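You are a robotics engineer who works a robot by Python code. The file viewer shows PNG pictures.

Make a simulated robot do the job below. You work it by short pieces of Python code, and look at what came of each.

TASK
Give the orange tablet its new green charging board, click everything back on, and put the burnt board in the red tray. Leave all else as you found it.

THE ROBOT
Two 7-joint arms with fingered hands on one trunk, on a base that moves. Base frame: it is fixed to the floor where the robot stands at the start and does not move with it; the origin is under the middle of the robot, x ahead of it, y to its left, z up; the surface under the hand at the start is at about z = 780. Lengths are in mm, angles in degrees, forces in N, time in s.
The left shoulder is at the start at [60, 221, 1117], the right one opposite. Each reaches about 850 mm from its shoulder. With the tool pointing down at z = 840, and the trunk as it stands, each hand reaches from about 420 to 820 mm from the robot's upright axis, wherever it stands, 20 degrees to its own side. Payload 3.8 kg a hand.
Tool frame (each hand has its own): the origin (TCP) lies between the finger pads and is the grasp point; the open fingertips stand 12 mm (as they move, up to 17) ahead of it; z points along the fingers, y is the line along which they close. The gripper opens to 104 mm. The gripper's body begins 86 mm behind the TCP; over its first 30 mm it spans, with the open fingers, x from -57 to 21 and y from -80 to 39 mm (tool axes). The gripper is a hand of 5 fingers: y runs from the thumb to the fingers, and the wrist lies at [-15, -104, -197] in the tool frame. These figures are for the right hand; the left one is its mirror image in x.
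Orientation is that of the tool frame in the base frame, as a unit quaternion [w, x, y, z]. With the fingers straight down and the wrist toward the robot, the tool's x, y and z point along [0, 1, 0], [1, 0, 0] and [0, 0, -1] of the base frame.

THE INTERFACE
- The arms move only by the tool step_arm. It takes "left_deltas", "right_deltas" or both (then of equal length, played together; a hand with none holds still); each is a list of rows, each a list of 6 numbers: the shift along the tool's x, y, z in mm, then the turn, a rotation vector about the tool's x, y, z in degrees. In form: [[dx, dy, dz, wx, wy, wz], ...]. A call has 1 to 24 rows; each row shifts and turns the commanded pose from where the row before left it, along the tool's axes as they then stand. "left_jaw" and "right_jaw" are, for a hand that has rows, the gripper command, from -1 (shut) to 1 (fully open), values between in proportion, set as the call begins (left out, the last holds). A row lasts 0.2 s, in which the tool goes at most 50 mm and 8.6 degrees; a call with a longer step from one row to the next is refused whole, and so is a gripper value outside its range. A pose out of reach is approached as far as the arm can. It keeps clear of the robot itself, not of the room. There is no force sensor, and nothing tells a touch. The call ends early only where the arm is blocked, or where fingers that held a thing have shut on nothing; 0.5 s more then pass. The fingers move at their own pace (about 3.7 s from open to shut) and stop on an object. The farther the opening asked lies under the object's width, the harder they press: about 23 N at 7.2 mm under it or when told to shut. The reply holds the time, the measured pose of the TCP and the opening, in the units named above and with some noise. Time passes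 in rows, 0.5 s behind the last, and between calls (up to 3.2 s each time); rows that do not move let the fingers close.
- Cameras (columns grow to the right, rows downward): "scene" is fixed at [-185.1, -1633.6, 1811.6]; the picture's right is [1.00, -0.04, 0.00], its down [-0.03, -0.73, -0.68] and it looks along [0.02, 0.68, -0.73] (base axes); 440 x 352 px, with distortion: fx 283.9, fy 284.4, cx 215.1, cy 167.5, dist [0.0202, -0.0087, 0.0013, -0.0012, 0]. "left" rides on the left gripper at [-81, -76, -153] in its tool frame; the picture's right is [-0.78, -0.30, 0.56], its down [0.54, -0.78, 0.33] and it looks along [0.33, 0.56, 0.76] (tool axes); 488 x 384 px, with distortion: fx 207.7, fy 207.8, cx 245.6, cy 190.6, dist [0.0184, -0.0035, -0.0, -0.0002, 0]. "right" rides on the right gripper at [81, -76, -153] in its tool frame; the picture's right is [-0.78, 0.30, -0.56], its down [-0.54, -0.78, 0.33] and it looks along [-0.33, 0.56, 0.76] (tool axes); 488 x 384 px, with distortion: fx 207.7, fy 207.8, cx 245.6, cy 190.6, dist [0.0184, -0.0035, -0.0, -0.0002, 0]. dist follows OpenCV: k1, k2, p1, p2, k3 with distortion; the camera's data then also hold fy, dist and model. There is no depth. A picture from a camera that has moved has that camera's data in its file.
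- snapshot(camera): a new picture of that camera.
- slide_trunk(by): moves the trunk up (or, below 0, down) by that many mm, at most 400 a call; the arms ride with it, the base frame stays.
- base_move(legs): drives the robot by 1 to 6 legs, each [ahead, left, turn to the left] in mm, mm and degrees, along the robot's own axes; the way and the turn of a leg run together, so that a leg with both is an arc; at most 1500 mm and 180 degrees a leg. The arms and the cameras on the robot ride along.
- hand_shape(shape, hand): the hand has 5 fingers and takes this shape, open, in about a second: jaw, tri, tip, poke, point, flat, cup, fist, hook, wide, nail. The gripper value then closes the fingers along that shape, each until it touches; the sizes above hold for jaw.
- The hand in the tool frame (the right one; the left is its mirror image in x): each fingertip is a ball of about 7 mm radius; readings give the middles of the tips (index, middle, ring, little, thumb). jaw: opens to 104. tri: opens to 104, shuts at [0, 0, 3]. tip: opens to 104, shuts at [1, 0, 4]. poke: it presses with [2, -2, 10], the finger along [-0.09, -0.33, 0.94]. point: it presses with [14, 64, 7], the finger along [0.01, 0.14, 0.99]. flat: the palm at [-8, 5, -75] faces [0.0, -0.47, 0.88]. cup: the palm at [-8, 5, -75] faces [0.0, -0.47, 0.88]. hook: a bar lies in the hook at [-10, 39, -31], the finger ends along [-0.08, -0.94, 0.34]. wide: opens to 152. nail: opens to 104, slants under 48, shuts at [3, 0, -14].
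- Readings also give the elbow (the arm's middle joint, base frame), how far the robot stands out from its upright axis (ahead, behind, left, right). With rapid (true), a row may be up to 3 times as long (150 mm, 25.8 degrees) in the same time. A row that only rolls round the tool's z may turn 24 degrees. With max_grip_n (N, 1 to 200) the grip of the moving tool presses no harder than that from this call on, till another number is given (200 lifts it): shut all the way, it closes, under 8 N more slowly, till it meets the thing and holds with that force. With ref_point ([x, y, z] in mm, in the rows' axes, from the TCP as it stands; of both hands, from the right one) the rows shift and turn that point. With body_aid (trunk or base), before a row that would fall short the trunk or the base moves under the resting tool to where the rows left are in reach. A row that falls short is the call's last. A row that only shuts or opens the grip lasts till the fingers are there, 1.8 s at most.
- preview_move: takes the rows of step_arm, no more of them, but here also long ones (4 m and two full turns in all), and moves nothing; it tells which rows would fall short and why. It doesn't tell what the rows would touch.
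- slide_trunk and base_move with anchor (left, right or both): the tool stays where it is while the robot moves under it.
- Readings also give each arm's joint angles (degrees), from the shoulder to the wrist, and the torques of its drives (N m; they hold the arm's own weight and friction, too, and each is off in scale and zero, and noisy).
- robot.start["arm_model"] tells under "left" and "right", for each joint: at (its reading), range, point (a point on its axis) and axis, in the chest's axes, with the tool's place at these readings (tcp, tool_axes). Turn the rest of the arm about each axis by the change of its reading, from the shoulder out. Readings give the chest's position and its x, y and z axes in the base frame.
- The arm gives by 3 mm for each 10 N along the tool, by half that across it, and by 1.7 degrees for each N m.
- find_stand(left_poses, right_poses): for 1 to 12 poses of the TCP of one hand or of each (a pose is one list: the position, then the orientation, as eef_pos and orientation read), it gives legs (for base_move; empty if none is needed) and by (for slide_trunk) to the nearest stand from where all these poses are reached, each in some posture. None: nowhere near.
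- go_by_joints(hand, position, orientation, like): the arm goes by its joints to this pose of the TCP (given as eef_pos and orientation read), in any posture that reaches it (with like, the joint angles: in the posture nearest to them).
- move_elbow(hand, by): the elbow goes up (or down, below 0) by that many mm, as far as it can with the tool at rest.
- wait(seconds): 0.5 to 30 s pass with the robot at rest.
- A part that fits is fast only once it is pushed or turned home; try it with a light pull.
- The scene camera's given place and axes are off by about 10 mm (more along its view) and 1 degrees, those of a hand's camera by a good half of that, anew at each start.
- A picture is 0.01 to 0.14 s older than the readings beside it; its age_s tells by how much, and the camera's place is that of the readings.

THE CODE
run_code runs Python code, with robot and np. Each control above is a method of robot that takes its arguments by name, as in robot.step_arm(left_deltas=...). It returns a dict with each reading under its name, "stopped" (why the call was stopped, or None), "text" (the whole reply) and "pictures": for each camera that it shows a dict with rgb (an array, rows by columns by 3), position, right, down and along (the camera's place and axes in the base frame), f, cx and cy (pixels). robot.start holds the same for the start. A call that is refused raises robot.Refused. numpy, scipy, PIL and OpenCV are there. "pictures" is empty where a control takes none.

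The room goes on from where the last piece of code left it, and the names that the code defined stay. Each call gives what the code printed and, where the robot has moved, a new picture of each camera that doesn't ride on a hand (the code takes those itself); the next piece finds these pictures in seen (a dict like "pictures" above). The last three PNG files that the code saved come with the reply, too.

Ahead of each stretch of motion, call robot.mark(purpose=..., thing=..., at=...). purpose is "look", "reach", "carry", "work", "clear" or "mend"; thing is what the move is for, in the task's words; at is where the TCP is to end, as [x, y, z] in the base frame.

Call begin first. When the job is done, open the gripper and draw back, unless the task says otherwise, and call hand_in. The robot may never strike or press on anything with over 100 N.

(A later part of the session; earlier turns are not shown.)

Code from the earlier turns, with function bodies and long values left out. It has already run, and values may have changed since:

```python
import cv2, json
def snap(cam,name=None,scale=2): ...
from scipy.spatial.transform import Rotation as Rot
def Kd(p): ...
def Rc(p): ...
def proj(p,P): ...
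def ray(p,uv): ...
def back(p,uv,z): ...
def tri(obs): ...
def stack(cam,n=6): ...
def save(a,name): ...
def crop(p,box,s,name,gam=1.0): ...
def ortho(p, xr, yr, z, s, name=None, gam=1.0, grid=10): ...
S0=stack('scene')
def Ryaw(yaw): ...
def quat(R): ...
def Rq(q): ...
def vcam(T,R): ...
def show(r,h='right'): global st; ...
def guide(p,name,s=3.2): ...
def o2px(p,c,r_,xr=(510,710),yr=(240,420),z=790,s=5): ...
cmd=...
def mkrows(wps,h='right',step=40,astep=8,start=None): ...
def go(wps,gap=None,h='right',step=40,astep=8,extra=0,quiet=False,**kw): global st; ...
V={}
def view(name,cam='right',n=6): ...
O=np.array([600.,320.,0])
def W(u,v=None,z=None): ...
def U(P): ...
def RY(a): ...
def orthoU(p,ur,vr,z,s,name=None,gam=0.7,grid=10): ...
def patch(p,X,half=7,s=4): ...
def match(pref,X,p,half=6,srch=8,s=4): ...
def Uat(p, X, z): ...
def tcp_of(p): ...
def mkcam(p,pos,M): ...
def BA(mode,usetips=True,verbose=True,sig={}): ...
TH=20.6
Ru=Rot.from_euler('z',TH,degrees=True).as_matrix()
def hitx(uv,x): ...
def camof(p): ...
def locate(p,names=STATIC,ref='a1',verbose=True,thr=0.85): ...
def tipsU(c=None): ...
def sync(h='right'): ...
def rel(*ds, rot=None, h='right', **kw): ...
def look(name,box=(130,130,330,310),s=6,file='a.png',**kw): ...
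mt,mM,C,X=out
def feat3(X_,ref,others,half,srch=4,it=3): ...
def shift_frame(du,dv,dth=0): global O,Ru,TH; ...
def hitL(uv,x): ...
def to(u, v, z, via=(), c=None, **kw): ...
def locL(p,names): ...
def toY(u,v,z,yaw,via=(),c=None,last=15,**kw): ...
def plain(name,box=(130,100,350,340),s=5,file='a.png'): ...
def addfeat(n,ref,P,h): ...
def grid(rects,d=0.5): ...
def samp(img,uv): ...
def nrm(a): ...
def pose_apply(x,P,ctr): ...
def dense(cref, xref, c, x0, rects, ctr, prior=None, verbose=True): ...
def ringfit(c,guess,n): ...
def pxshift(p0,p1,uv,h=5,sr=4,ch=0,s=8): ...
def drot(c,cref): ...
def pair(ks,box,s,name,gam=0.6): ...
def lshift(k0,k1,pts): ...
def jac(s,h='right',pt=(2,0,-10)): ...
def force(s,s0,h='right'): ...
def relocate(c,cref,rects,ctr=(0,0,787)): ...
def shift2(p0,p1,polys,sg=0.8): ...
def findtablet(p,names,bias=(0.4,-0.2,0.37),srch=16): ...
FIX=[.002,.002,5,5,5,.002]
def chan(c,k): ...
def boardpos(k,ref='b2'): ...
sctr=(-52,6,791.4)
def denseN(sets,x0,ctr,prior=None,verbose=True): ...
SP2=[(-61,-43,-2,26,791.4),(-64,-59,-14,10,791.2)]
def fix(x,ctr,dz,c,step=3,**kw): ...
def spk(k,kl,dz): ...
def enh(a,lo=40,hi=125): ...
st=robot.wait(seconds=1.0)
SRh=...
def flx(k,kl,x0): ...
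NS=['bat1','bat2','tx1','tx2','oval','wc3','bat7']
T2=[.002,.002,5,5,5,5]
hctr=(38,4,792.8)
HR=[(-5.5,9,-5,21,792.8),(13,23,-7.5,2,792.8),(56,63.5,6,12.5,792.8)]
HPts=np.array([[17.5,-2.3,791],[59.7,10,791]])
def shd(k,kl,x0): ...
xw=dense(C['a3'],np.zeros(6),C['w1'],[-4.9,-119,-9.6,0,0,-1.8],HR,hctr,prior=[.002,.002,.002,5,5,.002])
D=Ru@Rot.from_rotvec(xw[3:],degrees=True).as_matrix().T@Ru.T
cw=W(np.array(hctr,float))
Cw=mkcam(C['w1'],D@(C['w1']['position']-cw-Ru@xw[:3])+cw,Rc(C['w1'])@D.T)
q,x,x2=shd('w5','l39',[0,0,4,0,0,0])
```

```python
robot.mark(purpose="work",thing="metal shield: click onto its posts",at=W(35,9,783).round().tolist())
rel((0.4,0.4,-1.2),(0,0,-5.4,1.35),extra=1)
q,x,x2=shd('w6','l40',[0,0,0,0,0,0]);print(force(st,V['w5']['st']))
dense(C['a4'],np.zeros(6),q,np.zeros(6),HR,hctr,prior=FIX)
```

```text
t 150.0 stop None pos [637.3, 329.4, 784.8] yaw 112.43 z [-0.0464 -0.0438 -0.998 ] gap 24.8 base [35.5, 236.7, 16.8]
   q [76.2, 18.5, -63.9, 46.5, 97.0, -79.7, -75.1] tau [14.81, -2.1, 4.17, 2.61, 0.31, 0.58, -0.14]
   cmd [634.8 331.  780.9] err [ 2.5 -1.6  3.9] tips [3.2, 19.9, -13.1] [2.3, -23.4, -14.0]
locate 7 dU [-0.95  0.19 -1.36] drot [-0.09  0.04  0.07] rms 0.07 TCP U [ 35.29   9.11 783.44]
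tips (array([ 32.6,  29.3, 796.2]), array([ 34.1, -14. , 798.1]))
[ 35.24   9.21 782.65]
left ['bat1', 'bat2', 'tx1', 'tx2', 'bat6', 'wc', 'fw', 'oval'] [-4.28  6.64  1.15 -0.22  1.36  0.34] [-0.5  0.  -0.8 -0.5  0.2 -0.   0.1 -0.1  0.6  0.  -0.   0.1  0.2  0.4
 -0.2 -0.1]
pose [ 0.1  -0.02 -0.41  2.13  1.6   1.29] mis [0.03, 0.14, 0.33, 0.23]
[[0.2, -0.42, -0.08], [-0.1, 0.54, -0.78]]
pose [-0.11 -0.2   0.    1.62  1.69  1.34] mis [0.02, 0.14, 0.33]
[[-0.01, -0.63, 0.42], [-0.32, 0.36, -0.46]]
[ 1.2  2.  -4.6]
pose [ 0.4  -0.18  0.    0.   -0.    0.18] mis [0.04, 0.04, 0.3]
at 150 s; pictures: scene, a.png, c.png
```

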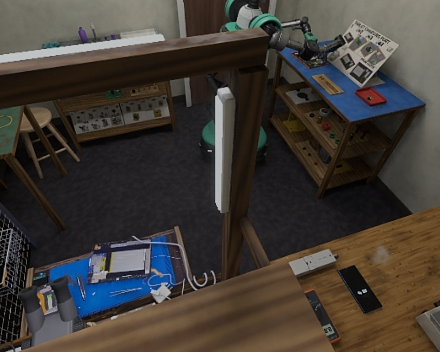

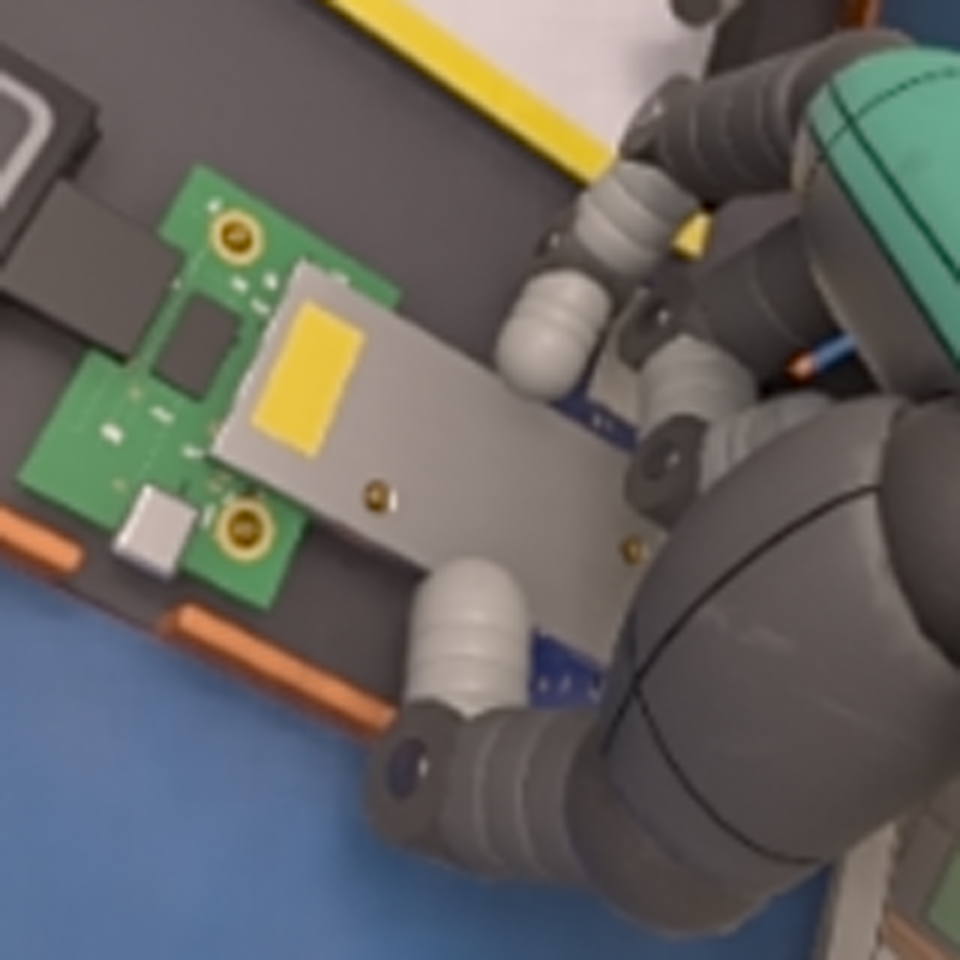

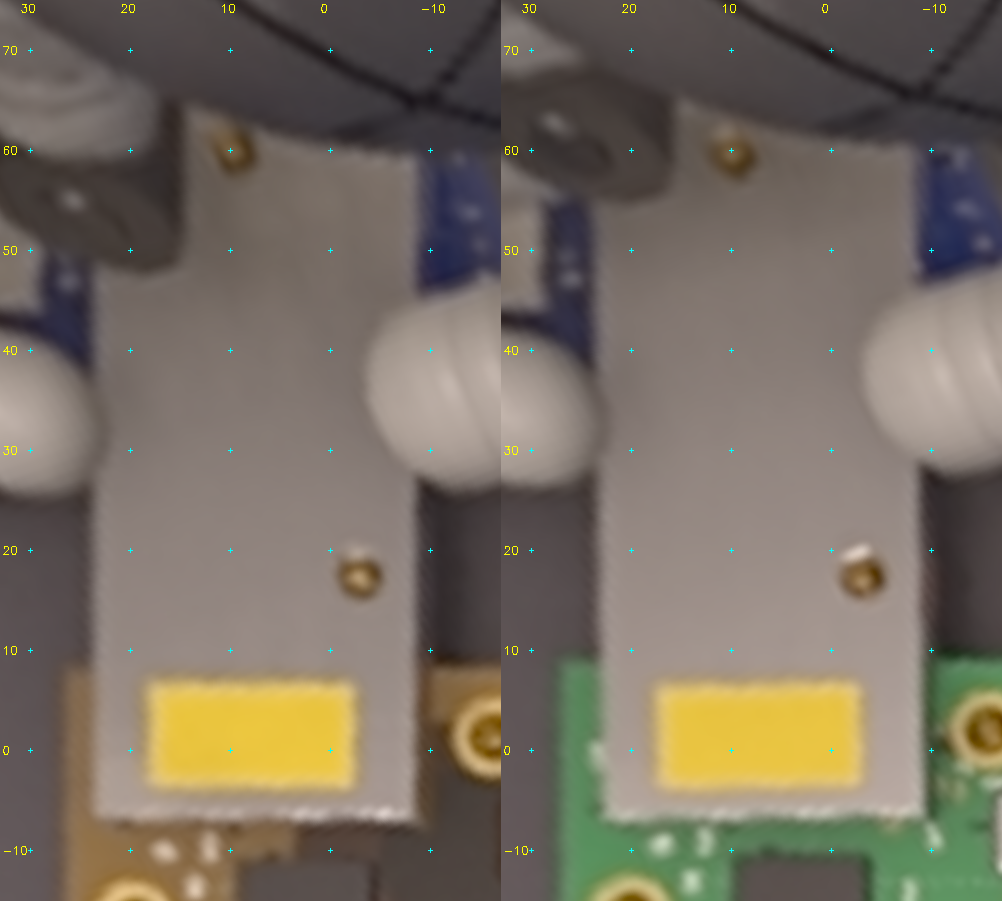

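```python
def shpos(k,ref='w6'):
    c=look(k,names=NS,file=None);q=C[k]=relocate(c,C[ref],SRh+[(-23,-9,17,28,787.2),(-2,9,-21,-11,787.2)]);print('TCP',U(q['T']).round(2),'force',force(st,V['w5']['st']))
    dense(C[ref],np.zeros(6),q,np.zeros(6),HR[:1],(1.5,7.5,792.8),prior=T2);dense(C[ref],np.zeros(6),q,np.zeros(6),[(48,58,-12,-5,792.8),(56,63,6,13,792.8)],hctr,prior=T2)
rel((0.2,-0.3,-3,1),extra=1)
shpos('w7')
rel((-0.2,-0.2,6.5,2.2),(0,0,2.4,0.8))
shpos('w8');view('l41','left')
```

```text
t 151.1 stop None pos [637.4, 329.6, 784.4] yaw 112.54 z [-0.0471 -0.04   -0.9981] gap 25.6 base [35.5, 236.8, 16.9]
   q [76.2, 18.5, -63.7, 46.4, 96.9, -79.6, -75.4] tau [11.89, -1.13, 2.45, 1.78, -0.2, 0.55, -0.17]
   cmd [635.1 330.8 777.9] err [ 2.3 -1.2  6.5] tips [3.2, 19.9, -13.1] [2.0, -23.1, -15.1]
locate 7 dU [-1.06  0.06 -1.48] drot [-0.21 -0.   -0.03] rms 0.07 TCP U [ 35.34   9.13 782.92]
tips (array([ 32.6,  29.3, 795.7]), array([ 34.5, -13.6, 798.6]))
TCP [ 35.32   9.22 782.37] force [  1.    2.1 -10. ]
pose [ 0.02  0.03 -0.   -0.    0.   -0.  ] mis [0.0]
pose [ 0.09  0.13  0.    0.   -0.   -0.  ] mis [0.01, 0.03]
t 152.6 stop None pos [636.7, 329.8, 785.2] yaw 112.55 z [-0.0463 -0.0439 -0.998 ] gap 24.4 base [35.5, 236.8, 16.9]
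   q [76.3, 18.7, -63.6, 47.0, 96.8, -80.1, -74.8] tau [18.22, 0.56, 5.2, 2.16, 0.63, 0.1, -0.09]
   cmd [635.  330.6 786.8] err [ 1.7 -0.8 -1.6] tips [3.2, 19.9, -13.1] [1.9, -20.9, -14.3]
locate 7 dU [-0.6  -0.37 -1.01] drot [ 0.29  0.05 -0.15] rms 0.09 TCP U [ 35.22   9.15 784.19]
tips (array([ 32.6,  29.2, 797.1]), array([ 34.4, -11.5, 799. ]))
TCP [ 35.13   9.29 783.17] force [-0.2 -0.8  1.7]
pose [-0.02  0.05 -0.    0.   -0.   -0.  ] mis [0.0]
pose [ 0.08  0.11  0.    0.   -0.    0.  ] mis [0.0, 0.07]
at 153 s; pictures: scene
```

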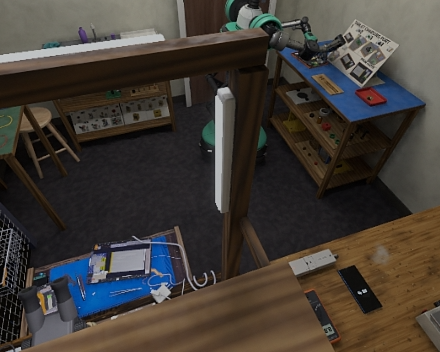

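```python
LT={'corner':[[(287,70),(300,70),(312,92),(295,92)]],'wall':[[(256,100),(280,80),(284,86),(260,108)]],'board':[[(260,112),(272,112),(279,120),(268,130)]],'label':[[(248,118),(258,116),(260,126),(252,128)]],'wood':[[(250,68),(268,68),(268,85),(250,85)]]}
for k in ('l40','l41'):
    print(k,{n:shift2(V['l39'],V[k],p).round(2).tolist() for n,p in LT.items() if n!='label'})
print({n:shift2(V['l40'],V['l41'],p).round(2).tolist() for n,p in LT.items()})
print('ribbon test',{n:shift2(V['l35'],V['l37'],p).round(2).tolist() for n,p in LT.items()})
pair(['l40','l41'],(205,55,315,165),6,'b.png')
```

```text
l40 {'corner': [-0.26, 0.54], 'wall': [-0.17, 0.55], 'board': [-0.17, 0.46], 'wood': [-0.04, 0.34]}
l41 {'corner': [-1.16, -0.92], 'wall': [-1.09, -0.89], 'board': [-0.94, -0.71], 'wood': [0.2, -0.07]}
{'corner': [-0.91, -1.43], 'wall': [-0.99, -1.35], 'board': [-0.79, -1.13], 'label': [-0.8, -1.23], 'wood': [0.24, -0.41]}
ribbon test {'corner': [-1.03, -0.41], 'wall': [-0.88, -0.42], 'board': [-0.79, -0.31], 'label': [-0.91, -0.41], 'wood': [0.15, -0.28]}
at 153 s; pictures: b.png
```

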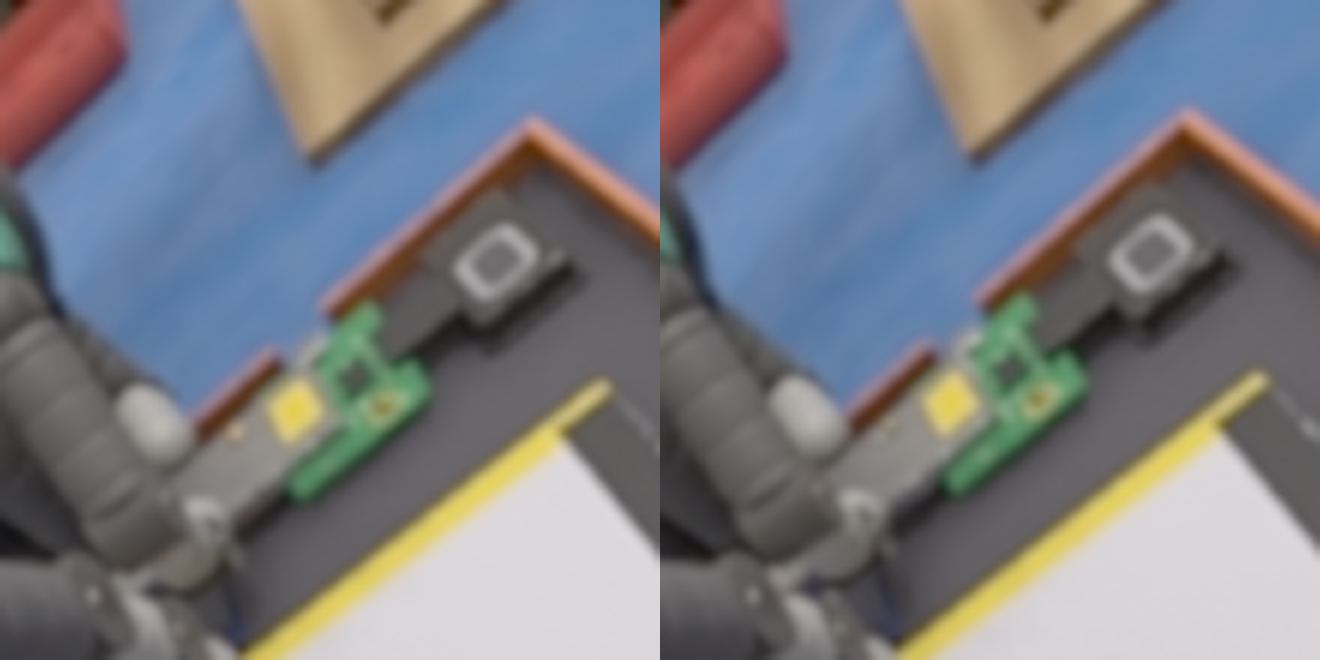

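```python
robot.mark(purpose="clear",thing="metal shield",at=W(35,9,805).round().tolist())
rel((0,0,-3.2,1.6),quiet=True)
rel((0,0,0),(0,0,0.5),(0,0,0.7),(0,0,0.3),gap=39,quiet=True)
rel((0,0,6,6),(0,0,14,14))
shpos('w9')
c=C['w9'];crop(c,(110,120,330,320),5,'a.png',0.7)
save(np.hstack([orthoU(k,(-70,75),(-32,36),791.5,7) for k in (C['a3'],c)]),'c.png')
dense(C['v9'],np.zeros(6),relocate(c,C['v9'],SRh),np.zeros(6),SP2,sctr,prior=FIX)
```

```text
t 155.9 stop None pos [635.8, 328.1, 804.4] yaw 112.55 z [-0.0459 -0.0458 -0.9979] gap 40.1 base [35.5, 236.7, 16.9]
   q [77.1, 19.9, -62.9, 49.8, 96.6, -81.4, -72.6] tau [16.71, -0.06, 5.42, 1.96, 0.62, 0.06, 0.03]
   cmd [635.  330.6 805.1] err [ 0.8 -2.5 -0.7] tips [0.6, 27.2, -13.6] [1.3, -28.5, -14.7]
locate 7 dU [-0.11  0.84 -0.34] drot [-0.11  0.07 -0.05] rms 0.1 TCP U [ 34.25   9.11 804.06]
tips (array([ 34.1,  36.7, 816.9]), array([ 34.2, -19. , 819.6]))
TCP [ 34.28   9.18 803.49] force [-0.7 -0.1  0.4]
pose [-0.02  0.04 -0.   -0.    0.   -0.  ] mis [0.01]
pose [ 0.42  0.07  0.    0.   -0.    0.  ] mis [1.03, 0.18]
pose [ 0.11 -0.14 -0.   -0.    0.    0.47] mis [0.02, 0.07]
at 156 s; pictures: scene, a.png, c.png
```

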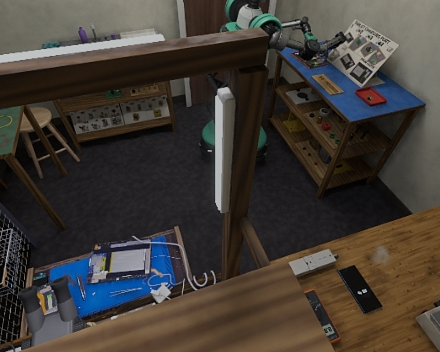

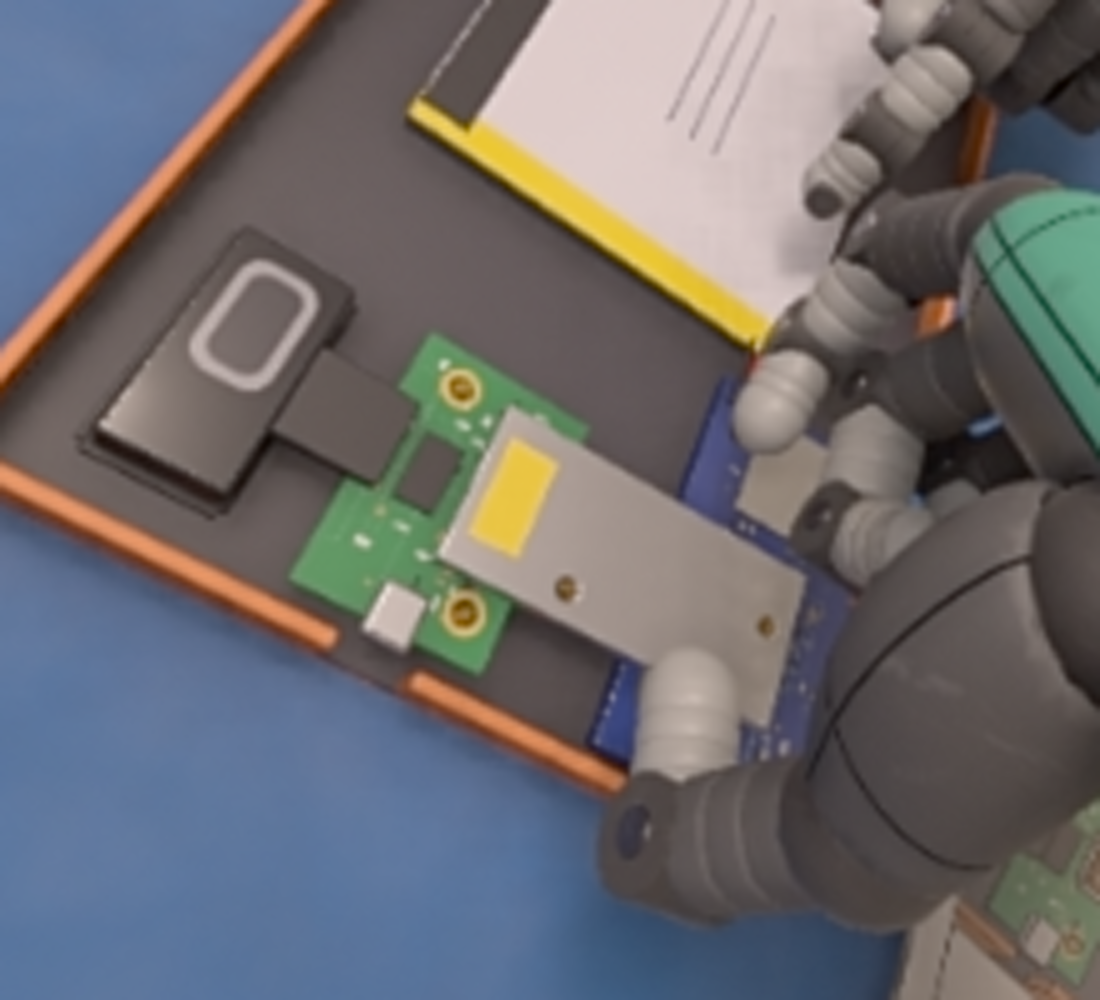

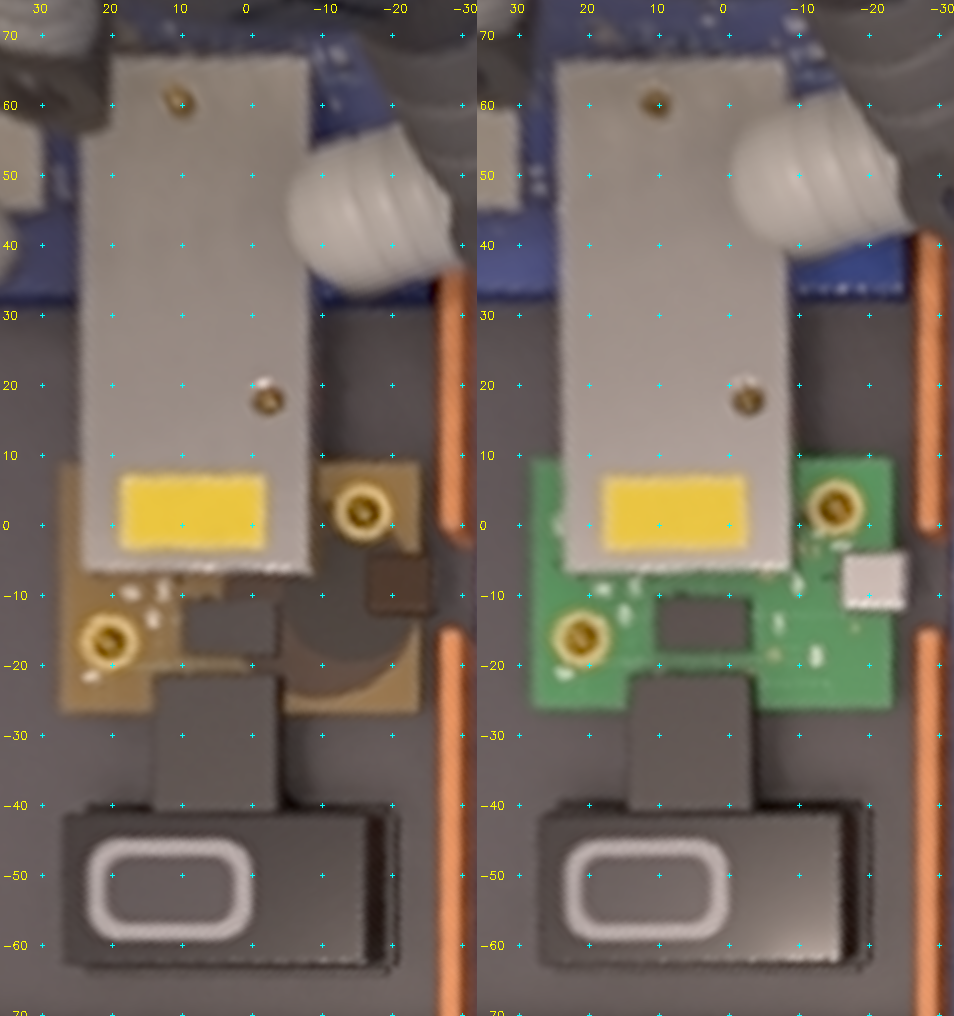

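```python
PR=cmd['right'][0];PLc=cmd['left'][0]
rr,er=mkrows([(PR+Ru@[-5,-8,25],None,30),(PR+Ru@[-90,-60,110],RY(80),27)],'right')
rl,el=mkrows([(PLc+Ru@[-5,8,25],None,30),(PLc+Ru@[-90,60,110],None,27)],'left')
n=max(len(rr),len(rl));rr+=[[0.]*6]*(n-len(rr));rl+=[[0.]*6]*(n-len(rl))
robot.mark(purpose="clear",thing="orange tablet",at=er[0].round().tolist())
st=robot.step_arm(right_deltas=rr,left_deltas=rl,right_jaw=1.0,left_jaw=1.0);cmd['right']=er;cmd['left']=el
show(st);show(st,'left')
p=view('z1');pl=view('z2','left')
crop(p,(0,0,488,384),2.5,'a.png',0.8);crop(pl,(100,20,400,260),4,'b.png',0.8)
s=stack('scene');save(np.hstack([cv2.resize(k['rgb'][10:130,270:430],None,fx=4,fy=4,interpolation=cv2.INTER_CUBIC) for k in (S0,s)]),'c.png')
print(np.linalg.norm(O[:2]-[600,320]),TH-20.6)
```

```text
t 158.4 stop None pos [574.9, 241.5, 913.2] yaw 101.48 z [ 0.0046 -0.0056 -1.    ] gap 100.2 base [35.5, 236.8, 16.9]
   q [73.5, 50.6, -55.8, 95.9, 100.5, -78.1, -45.8] tau [12.6, 3.35, 6.87, 1.61, 0.25, 0.68, -0.03]
t 158.4 stop None pos [487.2, 499.6, 909.9] yaw -69.33 z [ 0.0857 -0.2266 -0.9702] gap 0.2 base [35.5, 236.8, 16.9]
   q [45.8, 31.5, -18.2, 97.8, 86.9, -91.3, -50.2] tau [12.32, 3.13, 5.65, 4.5, 0.78, 0.72, -0.07]
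14.124052186208084 1.1223429632796211
at 158 s; pictures: scene, a.png, b.png, c.png
```

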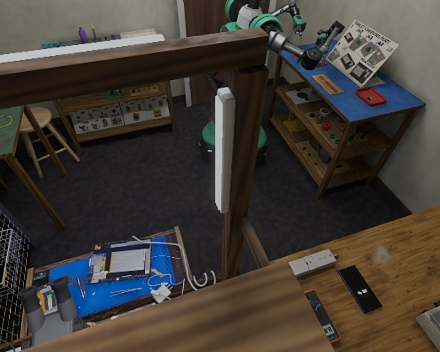

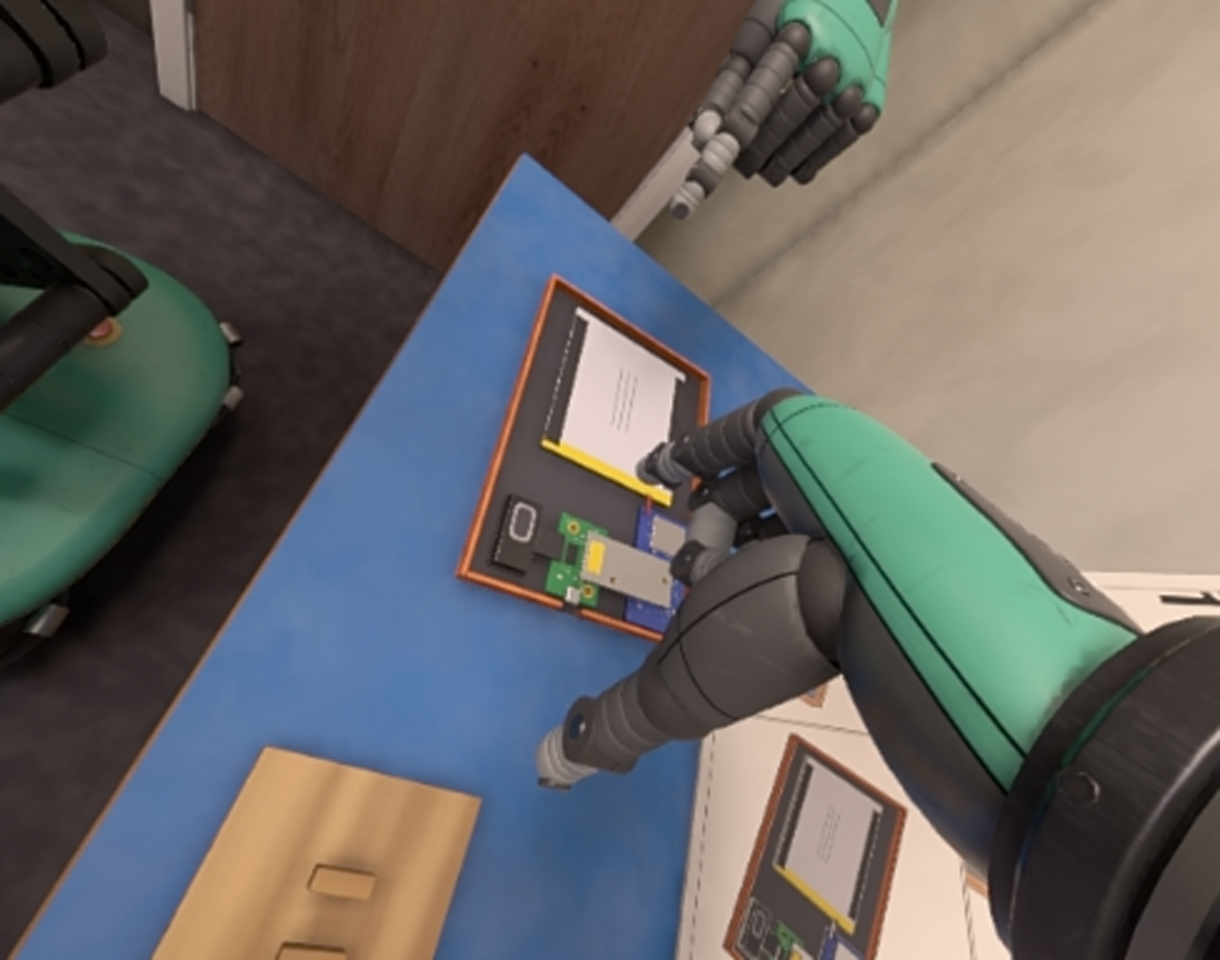

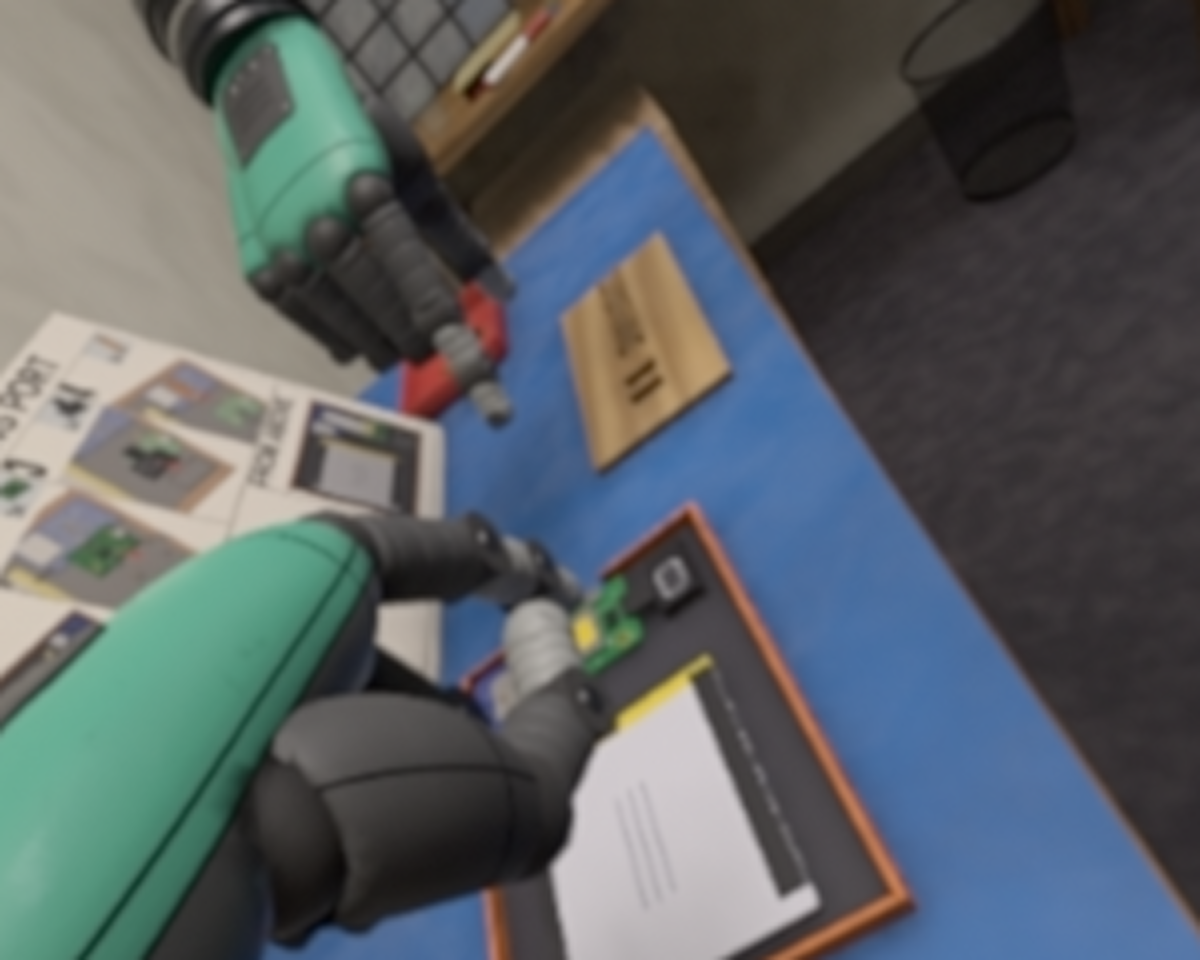

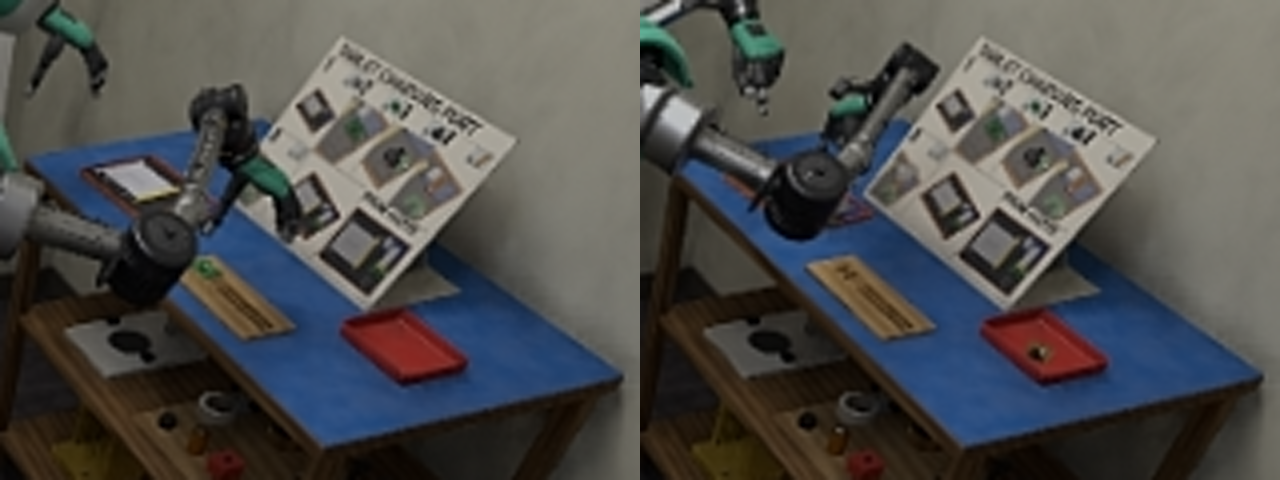

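Request:
hand_in()

```text
Handed in.
```

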